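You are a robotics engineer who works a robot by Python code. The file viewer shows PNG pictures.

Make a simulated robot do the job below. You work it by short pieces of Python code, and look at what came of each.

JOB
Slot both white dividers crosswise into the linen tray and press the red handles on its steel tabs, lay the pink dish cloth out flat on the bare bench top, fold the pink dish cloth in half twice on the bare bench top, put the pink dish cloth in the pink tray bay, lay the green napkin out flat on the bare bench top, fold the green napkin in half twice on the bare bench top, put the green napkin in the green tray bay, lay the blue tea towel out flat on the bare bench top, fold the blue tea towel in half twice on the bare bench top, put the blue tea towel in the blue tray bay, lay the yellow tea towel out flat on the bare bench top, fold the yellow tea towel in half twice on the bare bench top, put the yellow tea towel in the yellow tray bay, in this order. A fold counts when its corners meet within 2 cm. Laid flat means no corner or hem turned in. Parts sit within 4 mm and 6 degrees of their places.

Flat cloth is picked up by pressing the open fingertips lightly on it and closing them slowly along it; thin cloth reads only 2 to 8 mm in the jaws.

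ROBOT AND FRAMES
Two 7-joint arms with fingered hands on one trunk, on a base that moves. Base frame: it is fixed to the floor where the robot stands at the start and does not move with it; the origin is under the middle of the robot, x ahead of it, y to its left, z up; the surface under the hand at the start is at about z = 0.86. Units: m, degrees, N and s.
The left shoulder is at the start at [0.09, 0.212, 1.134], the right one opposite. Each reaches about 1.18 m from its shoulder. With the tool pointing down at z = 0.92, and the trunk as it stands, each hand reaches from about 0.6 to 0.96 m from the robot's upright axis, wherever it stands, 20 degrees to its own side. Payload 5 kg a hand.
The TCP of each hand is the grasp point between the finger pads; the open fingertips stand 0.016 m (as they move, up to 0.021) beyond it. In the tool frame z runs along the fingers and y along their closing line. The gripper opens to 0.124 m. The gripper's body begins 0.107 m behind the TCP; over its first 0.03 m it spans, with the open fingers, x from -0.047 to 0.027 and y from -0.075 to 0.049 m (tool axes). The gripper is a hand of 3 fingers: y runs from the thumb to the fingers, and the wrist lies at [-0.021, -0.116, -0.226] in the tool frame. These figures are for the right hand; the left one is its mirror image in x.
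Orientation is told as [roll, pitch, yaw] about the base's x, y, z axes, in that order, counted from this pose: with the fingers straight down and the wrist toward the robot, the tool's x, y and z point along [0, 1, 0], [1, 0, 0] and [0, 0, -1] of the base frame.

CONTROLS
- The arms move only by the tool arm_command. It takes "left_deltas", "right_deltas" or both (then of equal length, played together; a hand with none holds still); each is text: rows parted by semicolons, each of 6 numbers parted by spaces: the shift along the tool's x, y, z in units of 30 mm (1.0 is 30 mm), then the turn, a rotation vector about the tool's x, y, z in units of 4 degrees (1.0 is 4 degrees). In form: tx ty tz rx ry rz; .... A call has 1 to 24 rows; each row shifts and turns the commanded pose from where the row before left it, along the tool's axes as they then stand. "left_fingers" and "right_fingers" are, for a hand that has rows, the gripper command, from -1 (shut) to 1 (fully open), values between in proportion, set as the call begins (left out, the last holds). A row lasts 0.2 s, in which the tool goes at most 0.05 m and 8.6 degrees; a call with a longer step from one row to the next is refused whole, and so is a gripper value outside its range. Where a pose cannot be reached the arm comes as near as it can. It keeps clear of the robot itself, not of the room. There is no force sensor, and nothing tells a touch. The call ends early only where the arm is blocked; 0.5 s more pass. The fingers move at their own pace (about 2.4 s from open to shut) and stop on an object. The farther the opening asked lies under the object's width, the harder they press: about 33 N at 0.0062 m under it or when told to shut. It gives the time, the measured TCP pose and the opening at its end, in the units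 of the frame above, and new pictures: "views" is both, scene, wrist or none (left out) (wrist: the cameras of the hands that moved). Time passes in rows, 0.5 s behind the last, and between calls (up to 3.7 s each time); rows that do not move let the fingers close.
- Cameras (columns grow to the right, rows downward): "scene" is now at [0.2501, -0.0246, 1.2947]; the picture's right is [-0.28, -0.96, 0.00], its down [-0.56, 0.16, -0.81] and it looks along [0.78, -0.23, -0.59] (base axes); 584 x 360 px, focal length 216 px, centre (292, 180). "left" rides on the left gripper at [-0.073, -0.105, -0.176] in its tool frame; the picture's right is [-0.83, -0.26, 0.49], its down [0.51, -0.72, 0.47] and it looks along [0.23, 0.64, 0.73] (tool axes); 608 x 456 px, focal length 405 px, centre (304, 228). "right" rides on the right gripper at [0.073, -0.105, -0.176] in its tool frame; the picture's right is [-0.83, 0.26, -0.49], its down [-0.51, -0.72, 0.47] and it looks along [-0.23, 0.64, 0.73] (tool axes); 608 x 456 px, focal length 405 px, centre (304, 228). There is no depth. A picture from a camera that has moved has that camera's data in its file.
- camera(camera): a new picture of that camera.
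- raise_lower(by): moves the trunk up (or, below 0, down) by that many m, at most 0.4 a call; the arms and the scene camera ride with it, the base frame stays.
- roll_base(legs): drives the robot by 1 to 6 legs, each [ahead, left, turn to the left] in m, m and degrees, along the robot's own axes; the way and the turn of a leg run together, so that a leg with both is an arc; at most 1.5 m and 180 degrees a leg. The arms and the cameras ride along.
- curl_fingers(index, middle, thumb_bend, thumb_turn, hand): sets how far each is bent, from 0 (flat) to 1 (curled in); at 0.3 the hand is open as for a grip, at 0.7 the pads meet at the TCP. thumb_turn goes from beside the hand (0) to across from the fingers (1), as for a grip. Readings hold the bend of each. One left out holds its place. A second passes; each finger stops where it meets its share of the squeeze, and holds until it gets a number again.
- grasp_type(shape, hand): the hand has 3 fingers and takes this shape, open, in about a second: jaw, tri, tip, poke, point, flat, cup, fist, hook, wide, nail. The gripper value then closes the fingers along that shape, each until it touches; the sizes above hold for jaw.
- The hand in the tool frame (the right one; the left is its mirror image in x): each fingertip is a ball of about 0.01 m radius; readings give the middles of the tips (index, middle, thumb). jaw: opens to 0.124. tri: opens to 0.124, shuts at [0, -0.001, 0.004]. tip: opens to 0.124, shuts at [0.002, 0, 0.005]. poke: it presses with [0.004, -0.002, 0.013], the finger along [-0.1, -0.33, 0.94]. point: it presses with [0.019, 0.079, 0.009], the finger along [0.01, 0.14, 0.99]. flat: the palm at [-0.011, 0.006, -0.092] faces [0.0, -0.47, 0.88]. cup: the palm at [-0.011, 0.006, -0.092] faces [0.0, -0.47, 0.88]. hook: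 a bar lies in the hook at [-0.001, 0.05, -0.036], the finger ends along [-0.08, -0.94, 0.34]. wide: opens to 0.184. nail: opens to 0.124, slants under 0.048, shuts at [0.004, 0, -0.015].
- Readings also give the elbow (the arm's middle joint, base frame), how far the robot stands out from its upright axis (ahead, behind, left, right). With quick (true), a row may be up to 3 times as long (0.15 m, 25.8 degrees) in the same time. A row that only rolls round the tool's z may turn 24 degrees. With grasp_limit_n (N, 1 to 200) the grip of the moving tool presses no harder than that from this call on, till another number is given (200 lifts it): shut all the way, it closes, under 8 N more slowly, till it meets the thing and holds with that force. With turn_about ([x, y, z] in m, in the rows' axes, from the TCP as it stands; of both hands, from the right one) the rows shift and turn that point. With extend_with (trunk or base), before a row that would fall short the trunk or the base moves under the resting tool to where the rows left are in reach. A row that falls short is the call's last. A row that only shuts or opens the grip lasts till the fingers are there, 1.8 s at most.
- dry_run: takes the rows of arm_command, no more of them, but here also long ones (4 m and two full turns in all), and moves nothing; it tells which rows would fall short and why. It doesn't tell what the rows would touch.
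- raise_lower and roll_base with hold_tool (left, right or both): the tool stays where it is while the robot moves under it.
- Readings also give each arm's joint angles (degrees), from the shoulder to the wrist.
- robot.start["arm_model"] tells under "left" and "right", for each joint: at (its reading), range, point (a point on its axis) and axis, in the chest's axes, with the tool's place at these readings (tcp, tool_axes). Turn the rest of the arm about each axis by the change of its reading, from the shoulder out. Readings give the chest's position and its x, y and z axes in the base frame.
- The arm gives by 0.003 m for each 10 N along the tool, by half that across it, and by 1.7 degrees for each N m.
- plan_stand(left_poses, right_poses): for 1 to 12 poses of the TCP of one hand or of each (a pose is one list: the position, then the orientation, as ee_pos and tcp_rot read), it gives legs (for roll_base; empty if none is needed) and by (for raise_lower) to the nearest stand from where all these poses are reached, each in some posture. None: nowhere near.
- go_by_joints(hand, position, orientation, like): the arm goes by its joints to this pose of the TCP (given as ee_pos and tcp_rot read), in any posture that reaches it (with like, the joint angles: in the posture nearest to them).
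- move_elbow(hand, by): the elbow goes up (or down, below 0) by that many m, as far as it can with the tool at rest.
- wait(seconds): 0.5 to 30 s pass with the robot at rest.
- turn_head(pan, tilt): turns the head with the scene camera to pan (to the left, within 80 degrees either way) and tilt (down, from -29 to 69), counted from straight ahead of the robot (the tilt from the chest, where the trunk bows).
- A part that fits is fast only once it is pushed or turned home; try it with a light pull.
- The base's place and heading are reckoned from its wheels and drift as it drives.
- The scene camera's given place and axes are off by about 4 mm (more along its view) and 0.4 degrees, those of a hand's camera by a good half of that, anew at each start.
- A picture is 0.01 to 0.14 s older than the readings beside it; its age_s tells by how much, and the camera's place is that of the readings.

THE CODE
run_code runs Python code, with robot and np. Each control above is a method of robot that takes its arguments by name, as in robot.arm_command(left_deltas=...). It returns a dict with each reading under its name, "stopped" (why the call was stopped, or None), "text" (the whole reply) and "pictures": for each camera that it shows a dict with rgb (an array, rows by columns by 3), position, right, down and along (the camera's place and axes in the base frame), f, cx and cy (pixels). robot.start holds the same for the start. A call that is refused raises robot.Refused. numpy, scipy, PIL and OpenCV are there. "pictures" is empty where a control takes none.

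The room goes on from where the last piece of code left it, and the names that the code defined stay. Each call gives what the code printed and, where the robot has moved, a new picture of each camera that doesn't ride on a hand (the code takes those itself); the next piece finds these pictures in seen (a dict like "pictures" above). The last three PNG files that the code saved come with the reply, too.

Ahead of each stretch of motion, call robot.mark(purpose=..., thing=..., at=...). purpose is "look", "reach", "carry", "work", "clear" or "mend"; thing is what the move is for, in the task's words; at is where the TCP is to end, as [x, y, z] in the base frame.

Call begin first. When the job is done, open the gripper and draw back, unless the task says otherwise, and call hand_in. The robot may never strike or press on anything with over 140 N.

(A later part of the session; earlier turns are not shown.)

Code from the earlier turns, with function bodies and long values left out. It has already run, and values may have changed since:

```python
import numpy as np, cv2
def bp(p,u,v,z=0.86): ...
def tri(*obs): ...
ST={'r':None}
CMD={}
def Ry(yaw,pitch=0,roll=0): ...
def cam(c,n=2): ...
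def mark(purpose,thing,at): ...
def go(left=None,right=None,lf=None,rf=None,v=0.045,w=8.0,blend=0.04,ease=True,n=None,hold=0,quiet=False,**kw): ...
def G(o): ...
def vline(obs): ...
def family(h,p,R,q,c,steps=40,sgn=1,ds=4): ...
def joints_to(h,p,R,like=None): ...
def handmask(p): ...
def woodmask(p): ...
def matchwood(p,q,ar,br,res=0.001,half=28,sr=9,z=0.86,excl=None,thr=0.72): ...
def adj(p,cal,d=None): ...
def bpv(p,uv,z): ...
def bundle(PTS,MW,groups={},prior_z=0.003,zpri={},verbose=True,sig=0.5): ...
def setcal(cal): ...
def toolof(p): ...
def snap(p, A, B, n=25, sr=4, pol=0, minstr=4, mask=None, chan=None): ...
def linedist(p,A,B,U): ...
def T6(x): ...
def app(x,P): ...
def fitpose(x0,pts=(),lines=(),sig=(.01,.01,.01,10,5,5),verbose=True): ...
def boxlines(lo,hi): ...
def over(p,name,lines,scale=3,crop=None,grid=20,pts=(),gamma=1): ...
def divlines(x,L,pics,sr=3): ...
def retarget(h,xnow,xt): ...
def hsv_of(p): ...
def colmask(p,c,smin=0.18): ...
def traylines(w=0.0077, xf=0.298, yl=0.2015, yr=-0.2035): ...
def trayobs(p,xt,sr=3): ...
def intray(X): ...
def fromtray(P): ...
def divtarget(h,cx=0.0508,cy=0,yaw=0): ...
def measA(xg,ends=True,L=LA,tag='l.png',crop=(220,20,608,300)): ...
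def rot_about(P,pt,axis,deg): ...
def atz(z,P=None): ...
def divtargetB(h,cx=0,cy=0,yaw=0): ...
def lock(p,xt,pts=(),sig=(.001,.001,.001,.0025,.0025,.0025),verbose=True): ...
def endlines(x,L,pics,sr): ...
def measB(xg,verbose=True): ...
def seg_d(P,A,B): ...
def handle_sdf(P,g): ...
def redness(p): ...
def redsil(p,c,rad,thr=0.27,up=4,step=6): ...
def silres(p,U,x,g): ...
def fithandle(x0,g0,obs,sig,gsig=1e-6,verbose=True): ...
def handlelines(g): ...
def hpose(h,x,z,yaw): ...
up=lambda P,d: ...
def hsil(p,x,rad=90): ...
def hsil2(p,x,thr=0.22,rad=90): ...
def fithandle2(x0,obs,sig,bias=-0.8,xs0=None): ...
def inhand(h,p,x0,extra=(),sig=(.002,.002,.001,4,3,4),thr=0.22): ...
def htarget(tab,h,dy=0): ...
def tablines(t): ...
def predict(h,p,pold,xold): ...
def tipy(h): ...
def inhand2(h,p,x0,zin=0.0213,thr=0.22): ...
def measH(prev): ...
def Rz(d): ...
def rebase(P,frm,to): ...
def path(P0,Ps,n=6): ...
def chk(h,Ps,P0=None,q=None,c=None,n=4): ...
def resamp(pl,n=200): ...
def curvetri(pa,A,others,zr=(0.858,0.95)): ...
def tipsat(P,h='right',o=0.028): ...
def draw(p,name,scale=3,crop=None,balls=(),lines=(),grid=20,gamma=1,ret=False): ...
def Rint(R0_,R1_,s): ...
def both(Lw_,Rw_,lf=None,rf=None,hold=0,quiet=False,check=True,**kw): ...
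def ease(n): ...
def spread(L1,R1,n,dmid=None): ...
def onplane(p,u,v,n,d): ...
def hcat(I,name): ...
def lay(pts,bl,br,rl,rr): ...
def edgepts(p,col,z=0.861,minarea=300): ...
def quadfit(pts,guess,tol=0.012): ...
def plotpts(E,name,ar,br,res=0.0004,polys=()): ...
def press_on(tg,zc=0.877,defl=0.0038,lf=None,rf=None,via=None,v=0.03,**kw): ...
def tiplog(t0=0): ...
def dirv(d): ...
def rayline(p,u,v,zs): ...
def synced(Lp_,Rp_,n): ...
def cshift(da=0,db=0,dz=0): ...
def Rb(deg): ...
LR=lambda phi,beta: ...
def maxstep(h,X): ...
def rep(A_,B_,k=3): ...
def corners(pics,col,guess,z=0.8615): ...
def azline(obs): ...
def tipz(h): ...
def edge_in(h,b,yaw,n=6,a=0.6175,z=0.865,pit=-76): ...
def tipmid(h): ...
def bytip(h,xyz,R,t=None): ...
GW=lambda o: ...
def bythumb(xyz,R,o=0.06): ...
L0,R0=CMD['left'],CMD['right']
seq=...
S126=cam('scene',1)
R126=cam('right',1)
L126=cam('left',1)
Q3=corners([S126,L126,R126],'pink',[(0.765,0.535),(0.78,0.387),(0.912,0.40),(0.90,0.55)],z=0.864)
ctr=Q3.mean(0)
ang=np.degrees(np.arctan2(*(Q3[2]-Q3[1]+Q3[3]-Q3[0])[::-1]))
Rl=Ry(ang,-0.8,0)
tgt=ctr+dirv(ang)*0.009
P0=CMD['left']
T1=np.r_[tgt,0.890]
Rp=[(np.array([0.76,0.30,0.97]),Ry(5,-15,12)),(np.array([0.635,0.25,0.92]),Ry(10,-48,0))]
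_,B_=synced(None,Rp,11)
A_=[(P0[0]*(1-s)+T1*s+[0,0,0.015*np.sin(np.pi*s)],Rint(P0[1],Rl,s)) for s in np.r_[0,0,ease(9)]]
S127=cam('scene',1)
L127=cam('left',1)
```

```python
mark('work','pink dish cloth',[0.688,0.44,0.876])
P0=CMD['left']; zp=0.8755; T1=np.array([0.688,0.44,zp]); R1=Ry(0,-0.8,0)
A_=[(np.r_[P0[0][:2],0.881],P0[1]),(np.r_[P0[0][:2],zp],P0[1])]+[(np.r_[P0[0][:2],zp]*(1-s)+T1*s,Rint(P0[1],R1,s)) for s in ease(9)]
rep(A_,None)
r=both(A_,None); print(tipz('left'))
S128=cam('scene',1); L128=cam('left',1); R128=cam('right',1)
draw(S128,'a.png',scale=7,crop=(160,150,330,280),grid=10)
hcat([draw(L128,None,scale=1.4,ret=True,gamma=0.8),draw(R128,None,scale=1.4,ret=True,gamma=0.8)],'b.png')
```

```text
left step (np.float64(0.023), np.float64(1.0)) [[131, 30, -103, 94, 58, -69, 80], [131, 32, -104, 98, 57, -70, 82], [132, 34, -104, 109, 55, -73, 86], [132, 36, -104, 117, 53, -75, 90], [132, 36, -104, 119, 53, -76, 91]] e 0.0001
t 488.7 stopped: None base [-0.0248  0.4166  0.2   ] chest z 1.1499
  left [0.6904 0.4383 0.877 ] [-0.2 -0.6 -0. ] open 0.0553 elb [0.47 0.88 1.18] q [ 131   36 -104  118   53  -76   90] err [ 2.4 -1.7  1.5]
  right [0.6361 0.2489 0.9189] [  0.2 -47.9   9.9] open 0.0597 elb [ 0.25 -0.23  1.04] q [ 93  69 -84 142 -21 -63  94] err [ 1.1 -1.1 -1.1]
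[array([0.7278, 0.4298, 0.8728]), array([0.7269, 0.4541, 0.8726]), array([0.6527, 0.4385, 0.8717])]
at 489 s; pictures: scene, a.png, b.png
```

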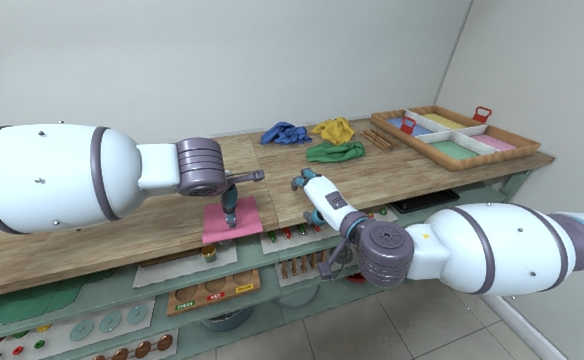

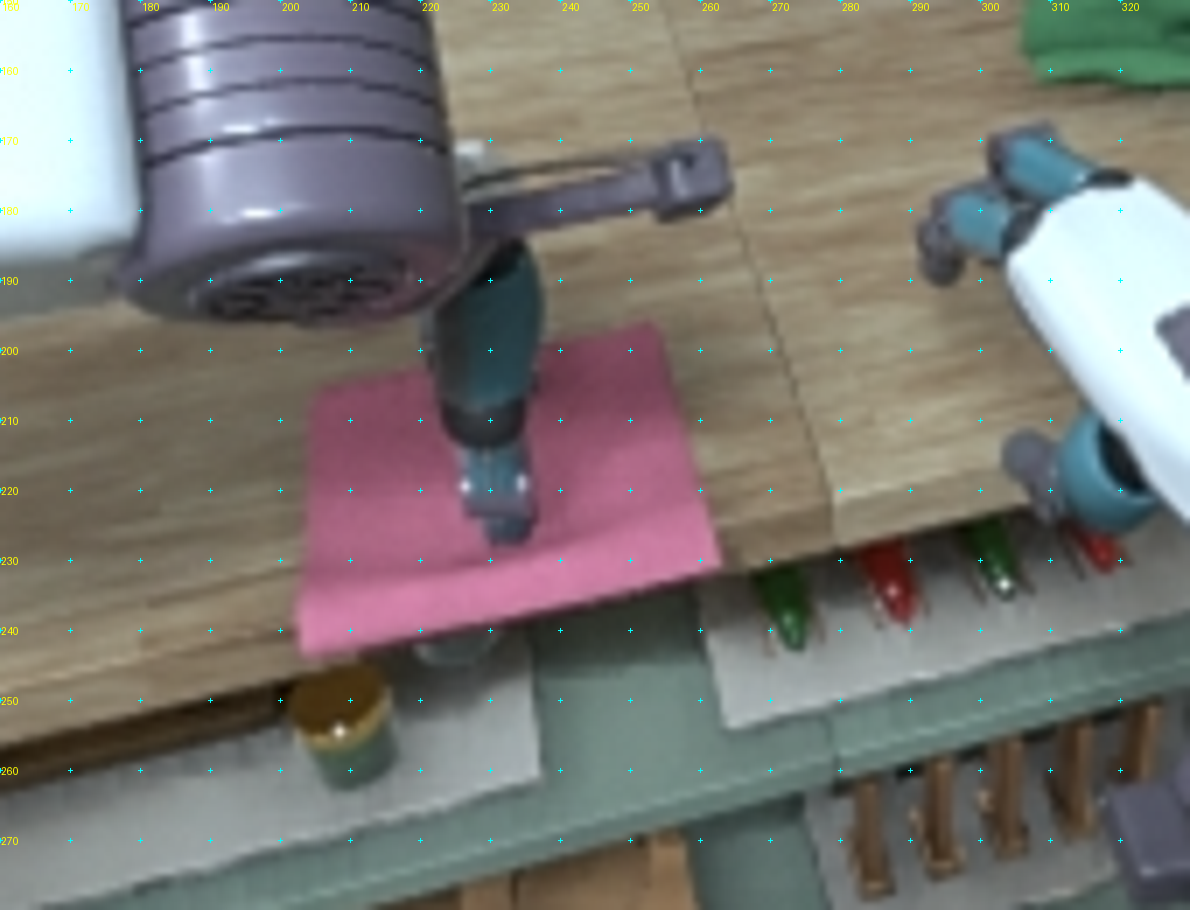

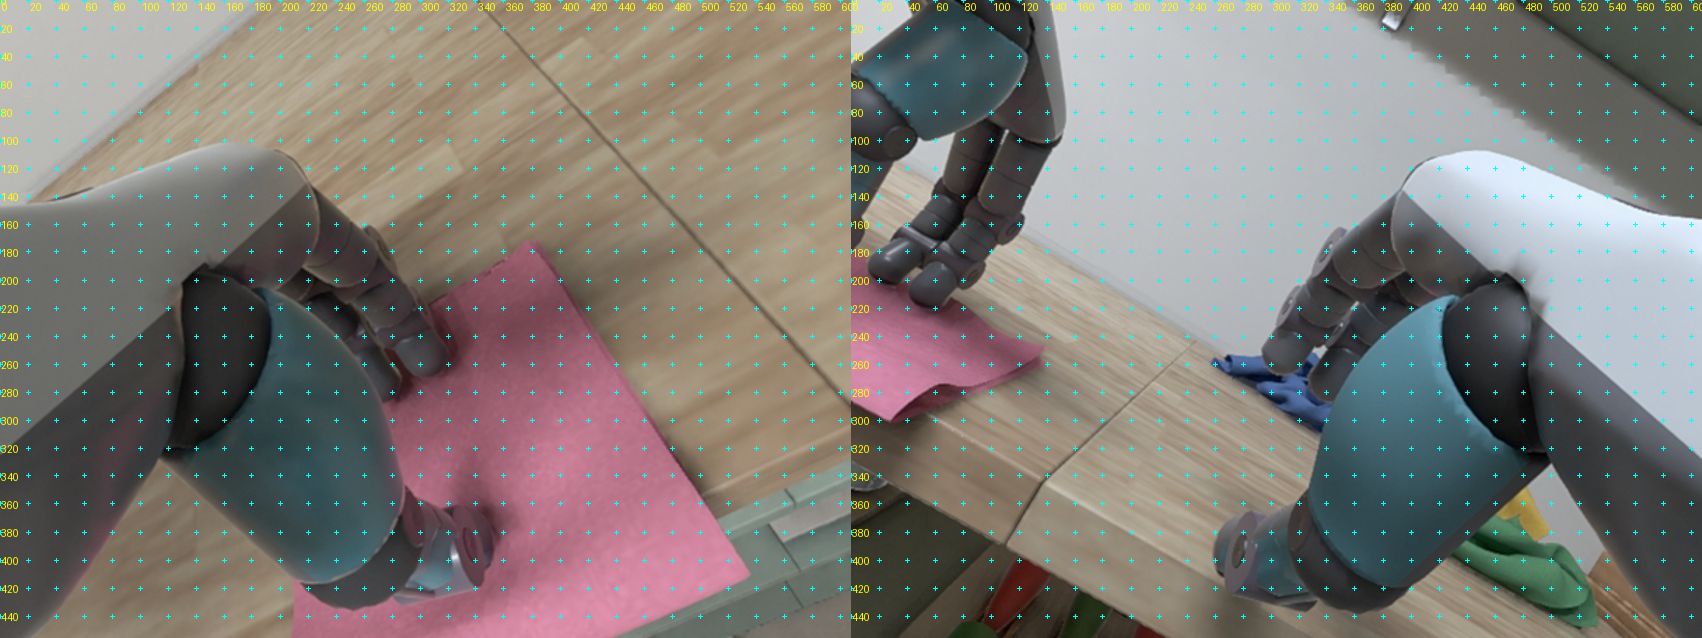

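```python
print('nose right',tri((S128,262.7,230.5),(R128,27,300),(L128,535,410)))
print(np.round(bp(S128,203,243.5,0.866),4))
mark('reach','pink dish cloth',[0.605,0.44,0.86])
P0=CMD['left']
Lp=[(P0[0]+[0,0.005,0.04],P0[1]),(np.array([0.71,0.55,0.99]),Ry(-5,0,0)),(np.array([0.73,0.66,1.02]),Ry(-10,0,0))]
RRs=Ry(5,-58,0)
Rp=[(np.array([0.625,0.29,0.91]),Ry(9,-52,0)),(np.array([0.605,0.38,0.885]),Ry(7,-56,0)),bythumb([0.583,0.436,0.826],RRs)]
A_,_=synced(Lp,None,11); _,B_=synced(None,Rp,9); B_=[CMD['right']]*2+B_; rep(A_,B_)
for P,Q_ in zip(A_,B_): U=tipsat(Q_,'right',0.06); print(np.round(P[0],3),np.round(U[2],3),np.round(U[0],3))
```

```text
nose right (array([0.6138, 0.3657, 0.8617]), [array([-0. ,  0.2]), array([ 2.3, -0.3]), array([-1. ,  0.6])])
[0.6129 0.5137 0.866 ]
left step (np.float64(0.036), np.float64(1.3)) [[132, 36, -103, 119, 54, -77, 89], [137, 41, -100, 119, 61, -76, 81], [140, 52, -99, 117, 68, -70, 64], [141, 59, -99, 114, 73, -67, 50], [141, 60, -99, 113, 75, -66, 47]] e 0.0
right step (np.float64(0.028), np.float64(2.0)) [[93, 69, -84, 142, -21, -64, 93], [91, 63, -86, 143, -28, -70, 93], [86, 50, -88, 141, -38, -82, 89], [83, 39, -91, 135, -45, -90, 86], [83, 37, -91, 134, -46, -91, 86]] e 0.0
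[0.688 0.441 0.892] [0.61  0.246 0.888] [0.664 0.263 0.946]
[0.688 0.444 0.914] [0.61  0.246 0.888] [0.664 0.263 0.946]
[0.69  0.456 0.936] [0.608 0.26  0.883] [0.66  0.277 0.944]
[0.694 0.477 0.956] [0.604 0.279 0.878] [0.654 0.295 0.94 ]
[0.701 0.506 0.973] [0.599 0.302 0.872] [0.648 0.318 0.935]
[0.708 0.538 0.986] [0.593 0.328 0.865] [0.641 0.343 0.929]
[0.714 0.57  0.997] [0.588 0.355 0.857] [0.634 0.369 0.922]
[0.719 0.599 1.005] [0.584 0.38  0.848] [0.63  0.394 0.914]
[0.724 0.624 1.011] [0.583 0.403 0.84 ] [0.628 0.416 0.906]
[0.727 0.645 1.016] [0.583 0.422 0.832] [0.627 0.435 0.899]
[0.73 0.66 1.02] [0.583 0.436 0.826] [0.627 0.448 0.894]
at 489 s; pictures: none, as the robot has not moved
```

```python
P0=CMD['left']; r=both([(P0[0]+[-0.005,0,0],P0[1]),(P0[0]+[-0.009,0,0],P0[1])],None,quiet=True)
P0=CMD['left']
Lp=[(P0[0]+[0.002,0.005,0.04],P0[1]),(np.array([0.71,0.55,0.99]),Ry(-5,0,0)),(np.array([0.73,0.66,1.02]),Ry(-10,0,0))]
Rp=[(np.array([0.622,0.29,0.91]),Ry(9,-52,0)),(np.array([0.600,0.38,0.88]),Ry(7,-56,0)),bythumb([0.580,0.437,0.824],RRs)]
A_,_=synced(Lp,None,11); _,B_=synced(None,Rp,9); B_=[CMD['right']]*2+B_; rep(A_,B_)
r=both(A_,B_); print(tipz('right'))
S129=cam('scene',1); R129=cam('right',1)
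hcat([draw(S129,None,scale=6,crop=(170,170,320,290),grid=10,ret=True),draw(R129,None,scale=1.6,ret=True,gamma=0.7)],'a.png')
```

```text
left step (np.float64(0.036), np.float64(1.3)) [[132, 37, -103, 120, 54, -77, 90], [137, 42, -100, 120, 61, -76, 81], [140, 52, -99, 117, 68, -71, 64], [141, 59, -98, 114, 73, -67, 50], [141, 60, -98, 113, 74, -66, 47]] e 0.0
right step (np.float64(0.028), np.float64(2.0)) [[93, 69, -84, 142, -21, -64, 93], [90, 64, -86, 143, -28, -70, 93], [86, 51, -89, 141, -39, -82, 89], [83, 39, -91, 136, -45, -90, 86], [83, 36, -91, 134, -47, -91, 86]] e 0.0
t 492.6 stopped: None base [-0.0249  0.4166  0.2   ] chest z 1.1504
  left [0.7338 0.6566 1.0197] [-0.3 -0.1 -9.9] open 0.055 elb [0.33 1.03 1.22] q [141  60 -98 112  74 -66  48] err [ 3.8 -3.4 -0.3]
  right [0.6002 0.4379 0.8619] [  0.2 -57.9   4.9] open 0.0597 elb [ 0.37 -0.05  0.87] q [ 82  36 -91 134 -46 -91  86] err [ 1.1 -0.8  1.5]
[array([0.6247, 0.4498, 0.8926]), array([0.6265, 0.4239, 0.8923]), array([0.5809, 0.4366, 0.8259])]
at 493 s; pictures: scene, a.png
```

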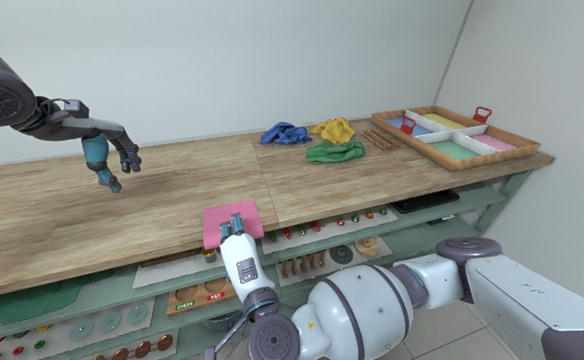

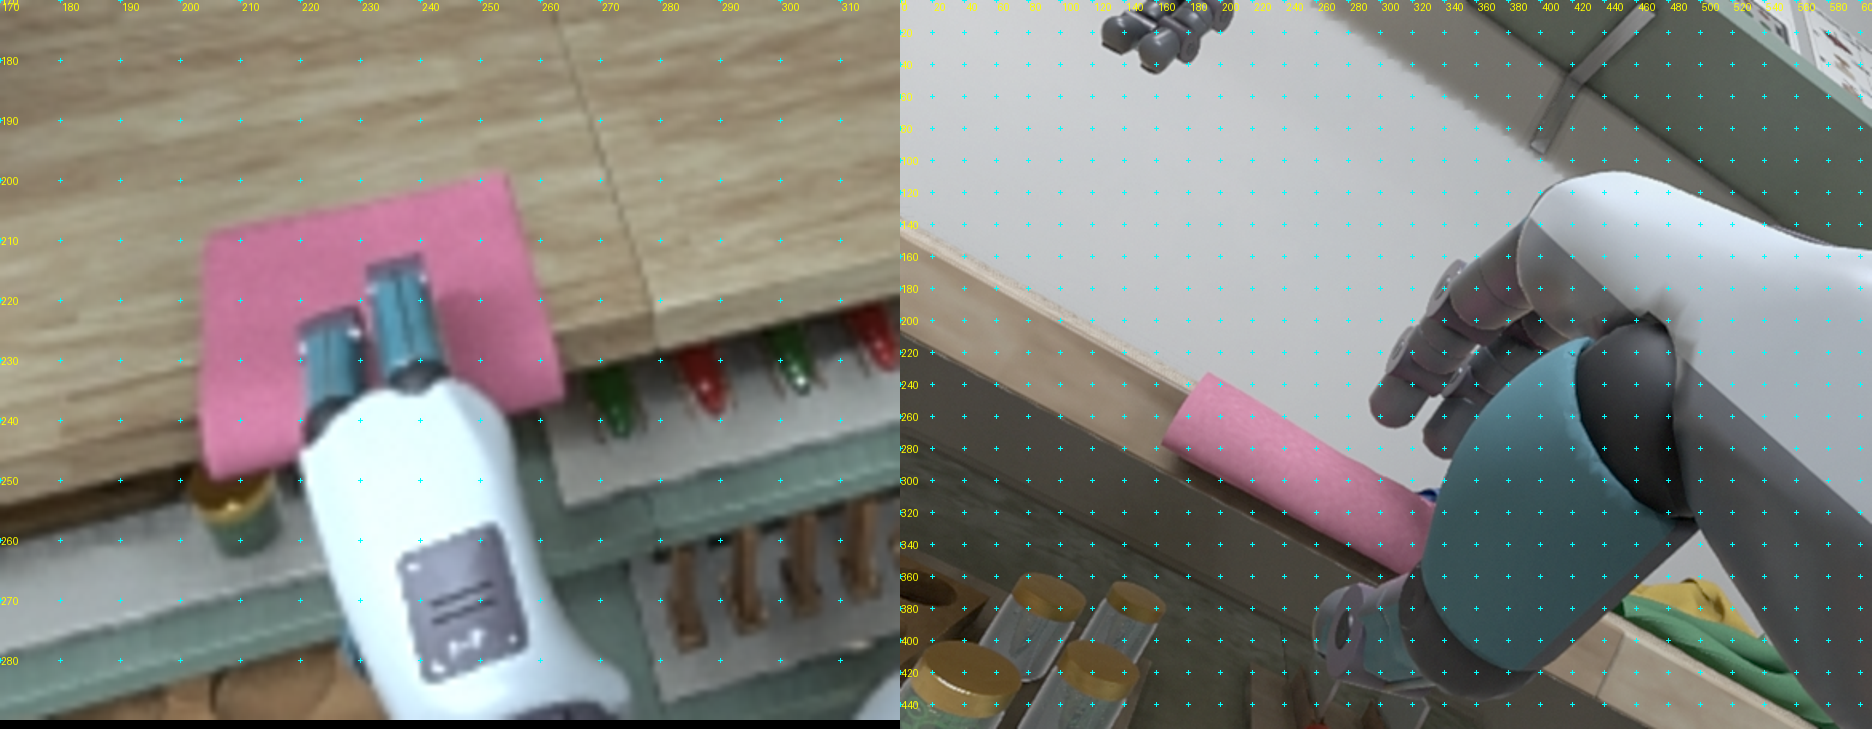

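```python
print(tri((S129,205,250),(R129,163,277)))
mark('reach','pink dish cloth',[0.64,0.44,0.905])
seq=[(0.592,0.820),(0.610,0.820),(0.618,0.826),(0.619,0.842),(0.619,0.858),(0.620,0.868)]
B_=[bythumb([a,0.440,z],RRs) for a,z in seq]
r=both(None,B_,quiet=True); print(tipz('right'))
R130=cam('right',1)
r=both(None,[(B_[-1][0]+[0.001,0,0.001],B_[-1][1])],rf=-1,hold=7,grasp_limit_n=12)
print(tipz('right'),ST['r']['right_bend'])
S131=cam('scene',1); R131=cam('right',1); L131=cam('left',1)
hcat([draw(R130,None,scale=2.6,crop=(100,200,400,440),ret=True,gamma=0.7),draw(R131,None,scale=2.6,crop=(100,200,400,440),ret=True,gamma=0.7)],'b.png')
hcat([draw(S131,None,scale=6,crop=(170,170,320,290),grid=10,ret=True),draw(L131,None,scale=1.6,ret=True,gamma=0.7)],'a.png')
```

```text
(array([0.6134, 0.5135, 0.8405]), [array([ 0.6, -0.1]), array([-2.3, -1.9])])
[array([0.6641, 0.4529, 0.9362]), array([0.6658, 0.4269, 0.9359]), array([0.6203, 0.4397, 0.8695])]
t 496.5 stopped: None base [-0.0249  0.4166  0.2   ] chest z 1.1495
  left [0.7337 0.657  1.0201] [-0.2  0.  -9.9] open 0.055 elb [0.33 1.03 1.21] q [141  60 -98 112  74 -66  48] err [ 3.7 -3.   0.1]
  right [0.6404 0.4409 0.906 ] [  0.1 -58.    4.8] open 0.0063 elb [ 0.4  -0.04  0.9 ] q [ 87  36 -86 134 -39 -89  84] err [ 0.3 -0.8  0.6]
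[array([0.649 , 0.4496, 0.9117]), array([0.6526, 0.4258, 0.9126]), array([0.6346, 0.4409, 0.8886])] [0.69, 0.69, 0.66, 1.0]
at 498 s; pictures: scene, b.png, a.png
```

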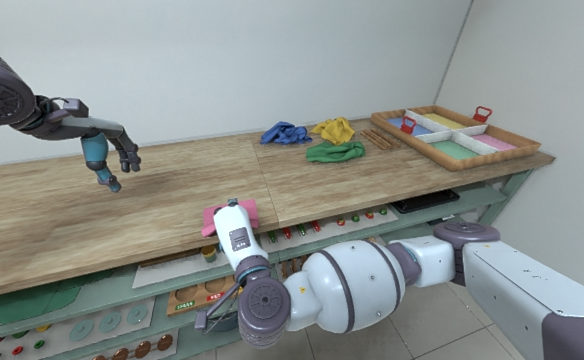

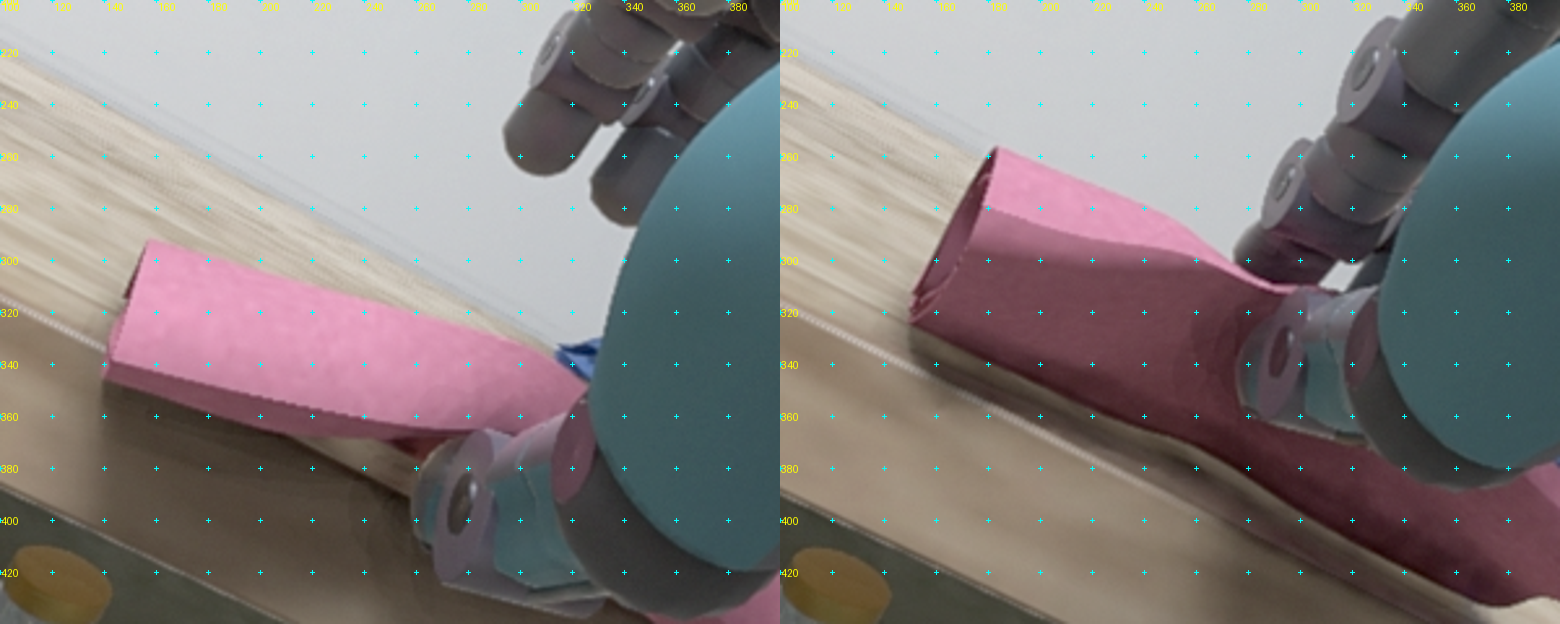

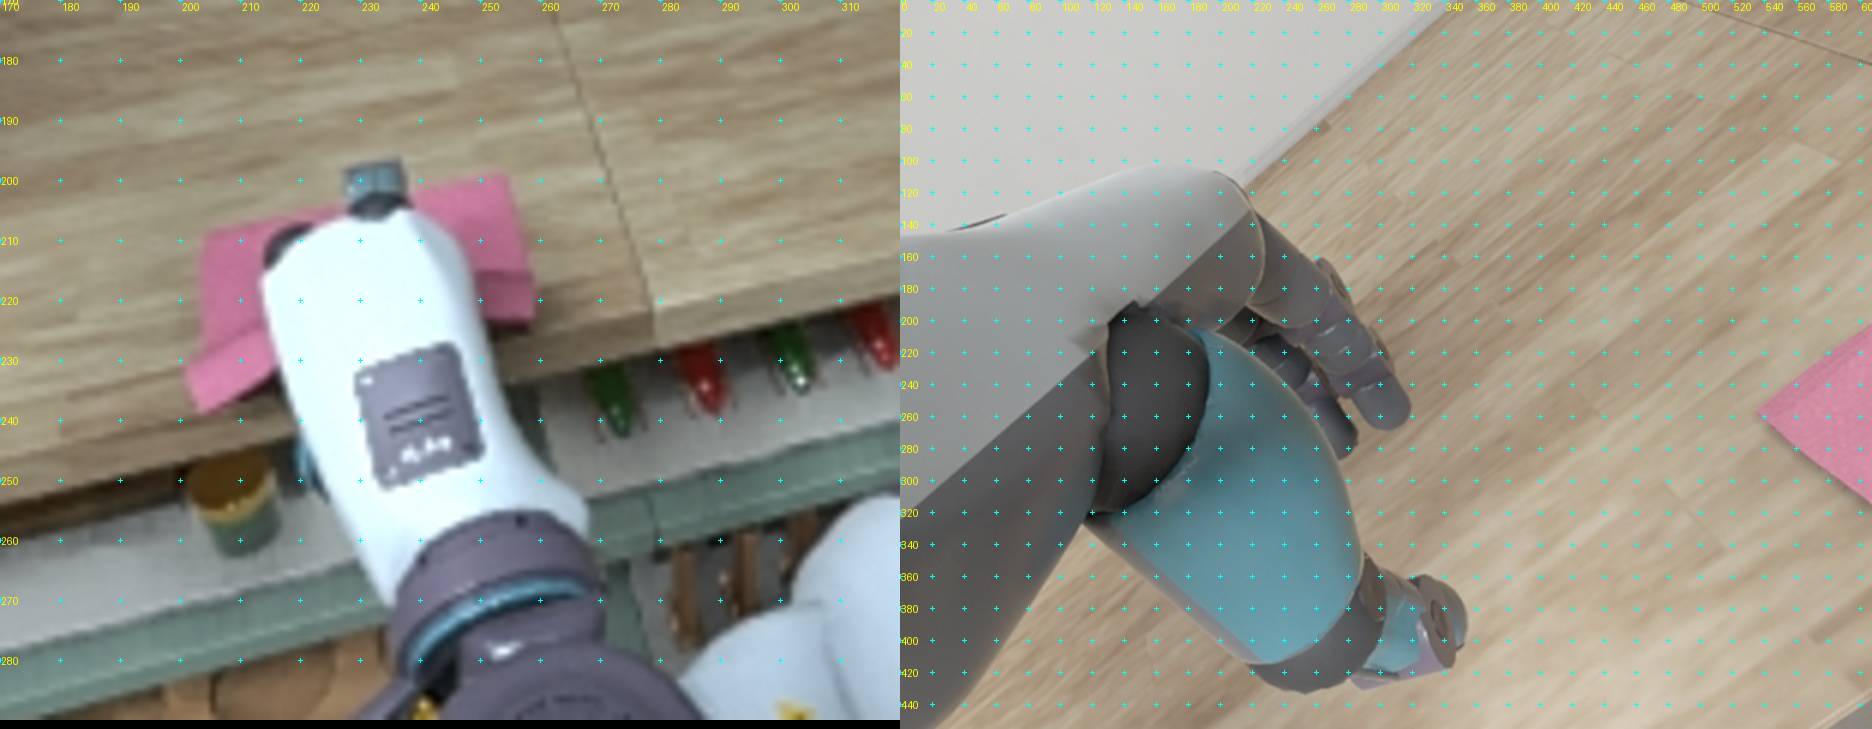

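```python
mark('carry','pink dish cloth',[0.72,0.40,1.07])
Rp=[(np.array([0.668,0.44,0.965]),Ry(5,-50,0)),(np.array([0.715,0.43,1.03]),Ry(5,-38,0)),(np.array([0.73,0.41,1.07]),Ry(5,-30,0))]
_,B_=synced(None,Rp,10); rep(None,B_)
r=both(None,B_)
S132=cam('scene',1); R132=cam('right',1); L132=cam('left',1)
draw(S132,'a.png',scale=6,crop=(150,90,330,250),grid=10)
hcat([draw(L132,None,scale=1.4,ret=True,gamma=0.8),draw(R132,None,scale=1.4,ret=True,gamma=0.7)],'b.png')
```

```text
right step (np.float64(0.024), np.float64(3.6)) [[88, 36, -85, 134, -35, -89, 82], [94, 35, -77, 135, -16, -91, 77], [102, 34, -68, 130, 7, -91, 71], [107, 34, -62, 125, 23, -93, 66], [107, 34, -62, 125, 23, -93, 66]] e 0.0
t 501.1 stopped: None base [-0.0248  0.4166  0.2   ] chest z 1.1488
  left [0.7338 0.657  1.0201] [-0.2  0.  -9.9] open 0.055 elb [0.33 1.03 1.21] q [141  60 -98 112  74 -66  48] err [ 3.8 -3.   0.1]
  right [0.7335 0.4097 1.0693] [  0.  -30.1   4.8] open 0.0 elb [ 0.47 -0.04  1.04] q [107  34 -62 125  23 -92  66] err [ 3.5 -0.3 -0.7]
at 502 s; pictures: scene, a.png, b.png
```

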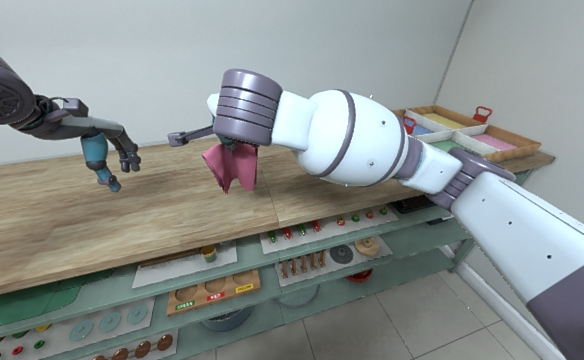

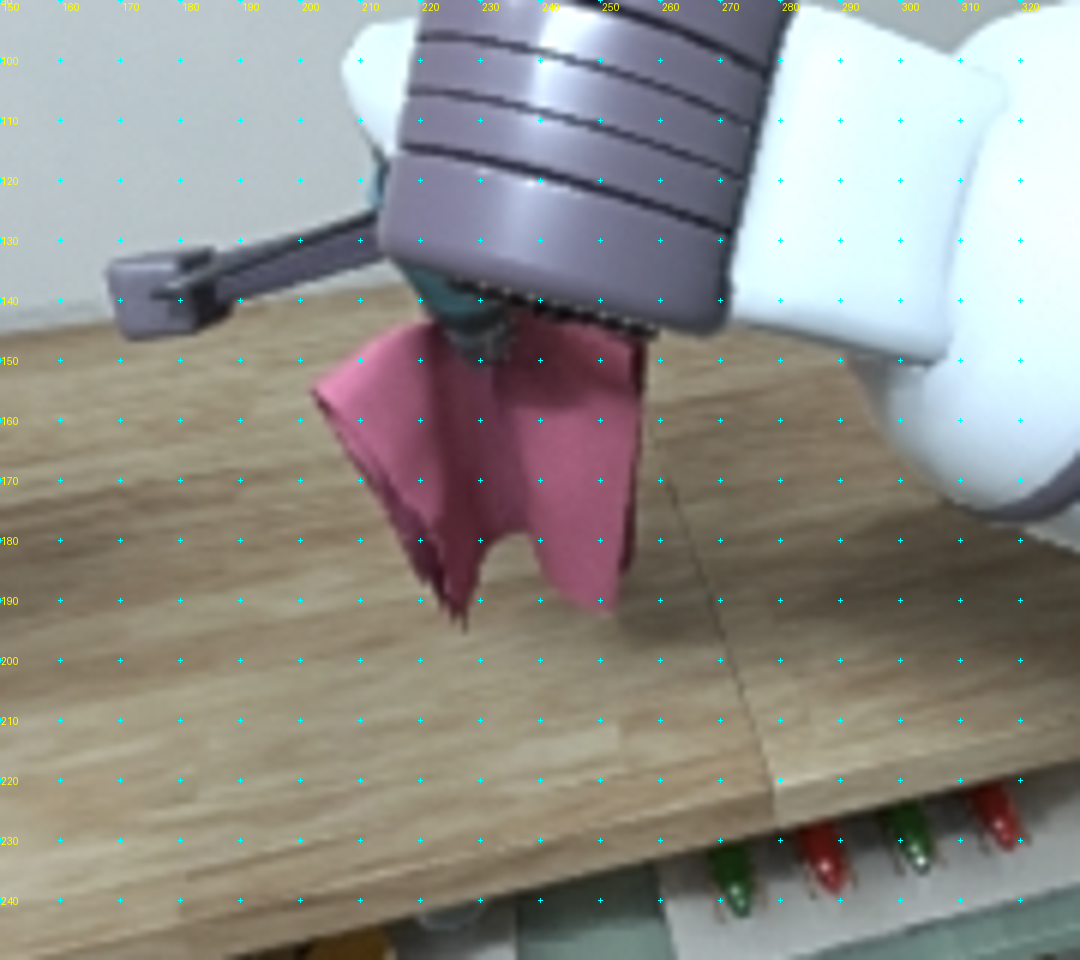

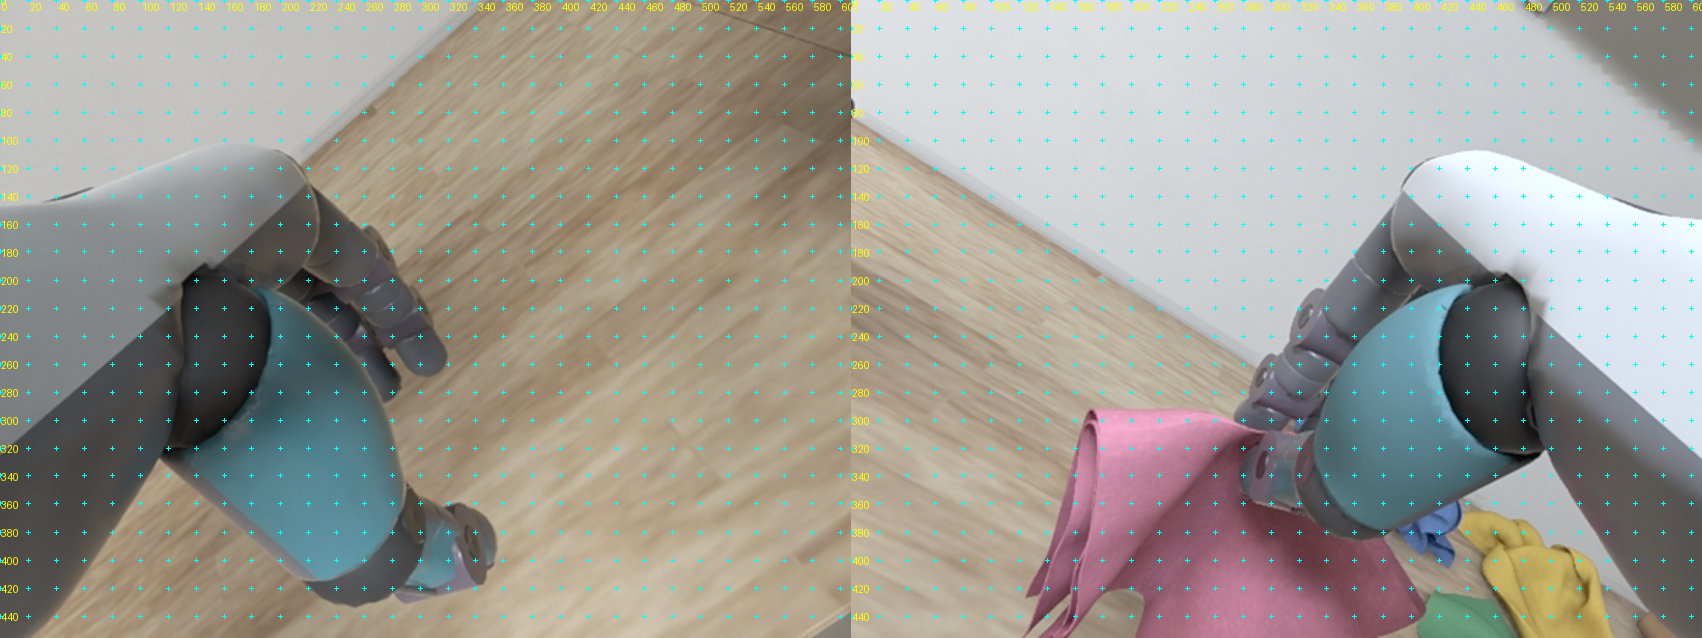

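```python
S133=cam('scene'); R133=cam('right'); 
hcat([draw(S133,None,scale=10,crop=(190,125,270,205),grid=10,ret=True,gamma=0.8),draw(R133,None,scale=4,crop=(100,260,320,456),ret=True,gamma=0.7)],'a.png')
```

```text
at 502 s; pictures: a.png
```

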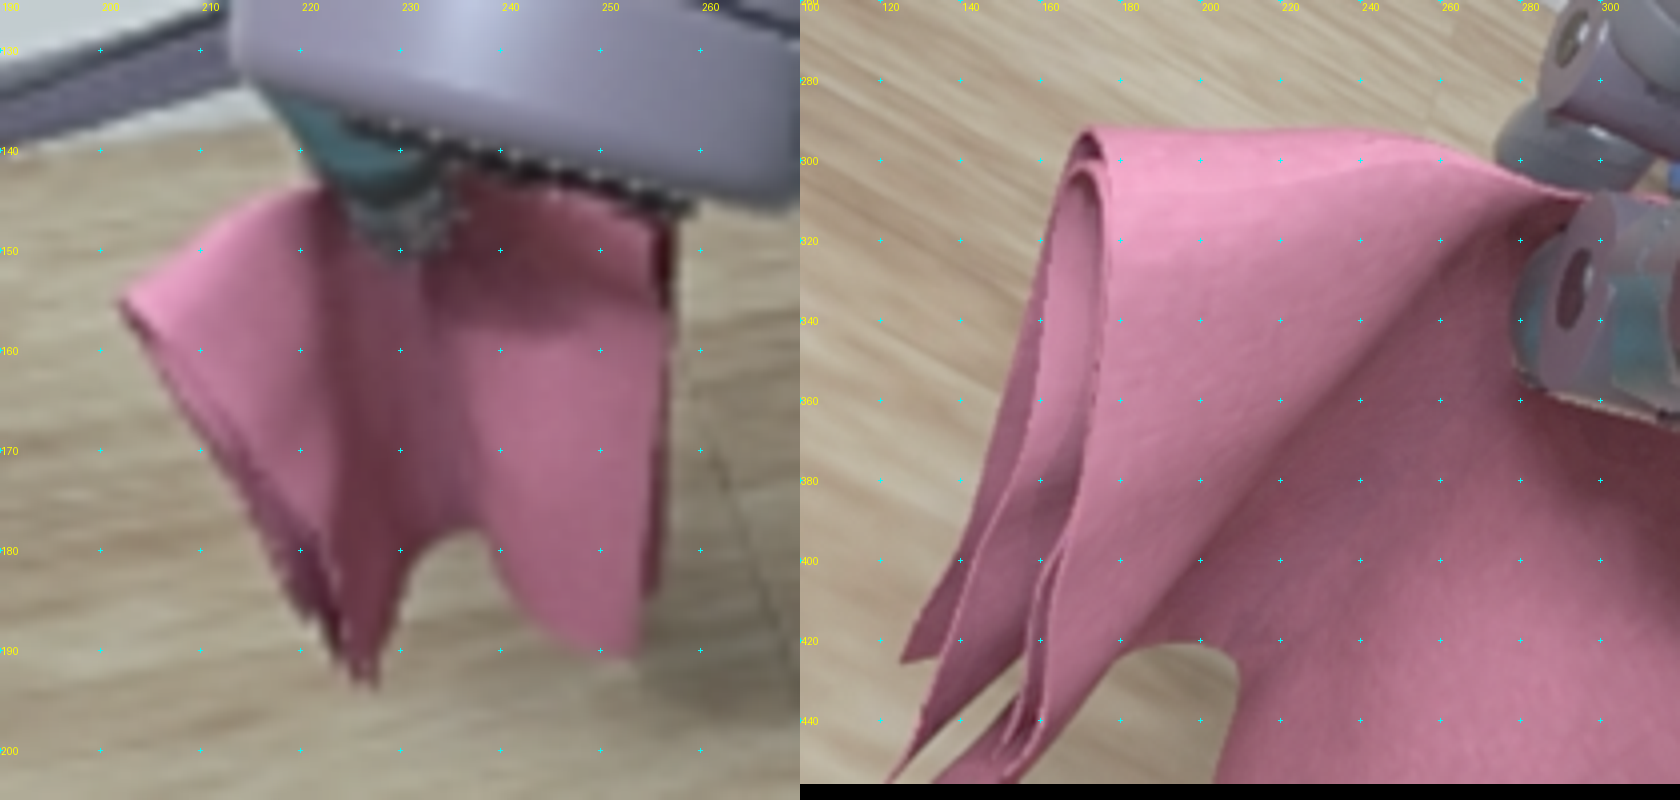

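```python
print(tri((S133,202,154.5),(R133,173,293)))
print('near layer side edge');curvetri(R133,[(177,315),(175,345),(170,385),(162,420)],[(S133,[(203,156),(207,160),(212,167),(217,174),(222,182),(225,189)])],zr=(0.9,1.08))
print('far layer');curvetri(R133,[(164,310),(155,350),(140,398),(125,425)],[(S133,[(202,156),(207,164),(212,172),(216,179),(220,187)])],zr=(0.9,1.08))
print('spine');curvetri(R133,[(200,292),(240,293),(265,299)],[(S133,[(202,154),(208,150.5),(214,146),(222,143.5)])],zr=(1.0,1.1))
print(R133['position'])
```

```text
(array([0.7027, 0.4726, 1.0591]), [array([-0.1,  0. ]), array([ 0.3, -0. ])])
near layer side edge
(177, 315) [0.678 0.466 1.069] 1.6
(175, 345) [0.651 0.462 1.079] 0.1
(170, 385) [0.656 0.456 1.059] 0.0
(162, 420) [0.659 0.45  1.041] 0.1
far layer
(164, 310) [0.708 0.472 1.045] 0.1
(155, 350) [0.696 0.466 1.033] 0.0
(140, 398) [0.704 0.459 0.995] 0.1
(125, 425) [0.732 0.456 0.94 ] 0.1
spine
(200, 292) [0.711 0.463 1.061] 0.1
(240, 293) [0.717 0.447 1.067] 0.1
(265, 299) [0.723 0.434 1.068] 0.1
[0.5479 0.4675 1.1683]
at 502 s; pictures: none, as the robot has not moved
```

```python
def campos(h,P): return P[0]+P[1]@np.array([0.073 if h=='right' else -0.073,-0.105,-0.176])
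Rt=Ry(3,-10,-52); Pt=np.array([0.709,0.459,1.044])
Lp=[(np.array([0.715,0.58,1.07]),Ry(-3,-5,-30)),(Pt-0.05*Rt[:,2],Rt),(Pt,Rt)]
A_,_=synced(Lp,None,12); rep(A_,None)
print([round(float(np.linalg.norm(campos('left',P)-campos('right',CMD['right']))),3) for P in A_])
mark('mend','pink dish cloth',list(Pt))
r=both(A_,None)
S134=cam('scene',1); R134=cam('right',1); L134=cam('left',1)
draw(S134,'a.png',scale=6,crop=(130,90,310,230),grid=10)
hcat([draw(L134,None,scale=1.4,ret=True,gamma=0.8),draw(R134,None,scale=1.4,ret=True,gamma=0.7)],'b.png')
```

```text
left step (np.float64(0.025), np.float64(7.4)) [[141, 61, -97, 113, 76, -65, 49], [138, 63, -93, 115, 80, -55, 59], [133, 65, -91, 121, 73, -40, 79], [125, 62, -88, 124, 52, -33, 102], [122, 59, -88, 124, 47, -34, 105]] e 0.0001
[0.16, 0.163, 0.167, 0.171, 0.172, 0.166, 0.154, 0.141, 0.126, 0.108, 0.095, 0.085]
t 505.1 stopped: None base [-0.0248  0.4166  0.2   ] chest z 1.148
  left [0.7094 0.4576 1.0427] [-51.9 -10.2   2.9] open 0.055 elb [0.34 1.03 1.13] q [122  59 -87 124  46 -34 105] err [ 0.4 -1.4 -1.3]
  right [0.7332 0.4097 1.0692] [  0.1 -30.2   4.8] open 0.0 elb [ 0.47 -0.03  1.03] q [107  34 -62 125  23 -92  66] err [ 3.2 -0.3 -0.8]
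at 505 s; pictures: scene, a.png, b.png
```

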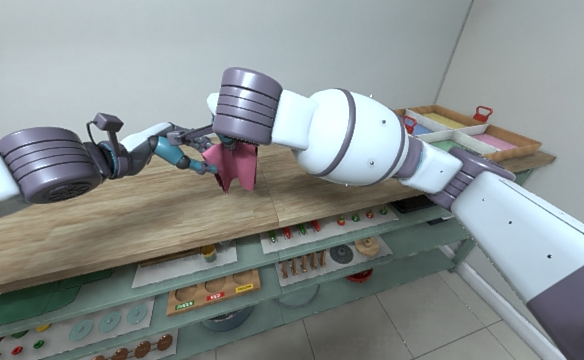

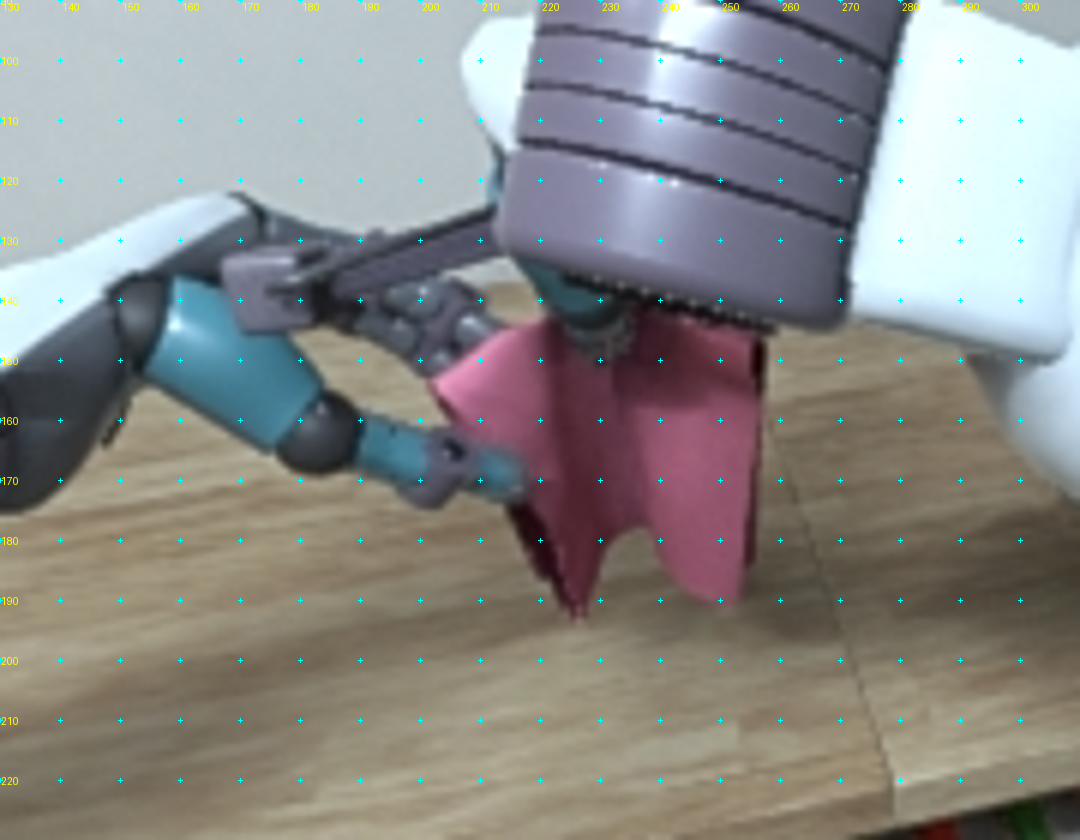

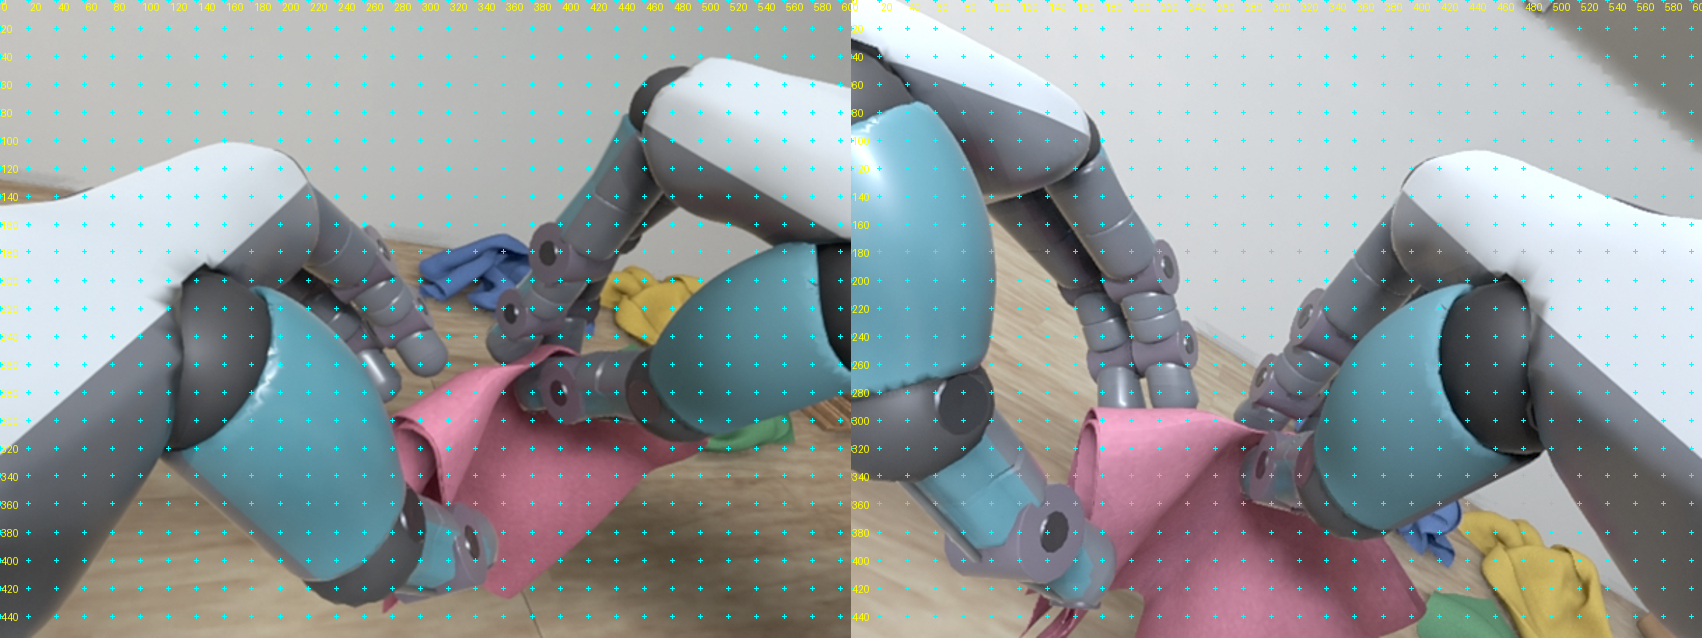

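```python
P0=CMD['left']
r=both([(P0[0]+[0,-0.004,0.002],P0[1])],None,lf=-1,hold=7,grasp_limit_n=12)
pr=(CMD['right'][0]+CMD['right'][1]@np.array([0,0,0.004])); pl=(CMD['left'][0]+CMD['left'][1]@np.array([0,0,0.004])); print(pl-pr,np.linalg.norm(pl-pr))
S135=cam('scene',1); R135=cam('right',1); L135=cam('left',1)
draw(S135,'a.png',scale=6,crop=(130,90,310,230),grid=10)
hcat([draw(L135,None,scale=2.6,crop=(220,200,520,456),ret=True,gamma=0.8),draw(R135,None,scale=2.6,crop=(90,200,420,456),ret=True,gamma=0.7)],'b.png')
```

```text
t 507.2 stopped: None base [-0.0249  0.4166  0.2   ] chest z 1.1479
  left [0.7103 0.4538 1.0438] [-51.9 -10.2   3. ] open 0.0 elb [0.34 1.02 1.13] q [122  59 -87 124  46 -34 105] err [ 1.3 -1.2 -2.2]
  right [0.7329 0.4099 1.0691] [  0.1 -30.2   4.8] open 0.0 elb [ 0.47 -0.03  1.03] q [107  34 -62 125  23 -92  66] err [ 2.9 -0.1 -0.9]
[-0.0224  0.0417 -0.023 ] 0.05261092329954564
at 509 s; pictures: scene, a.png, b.png
```

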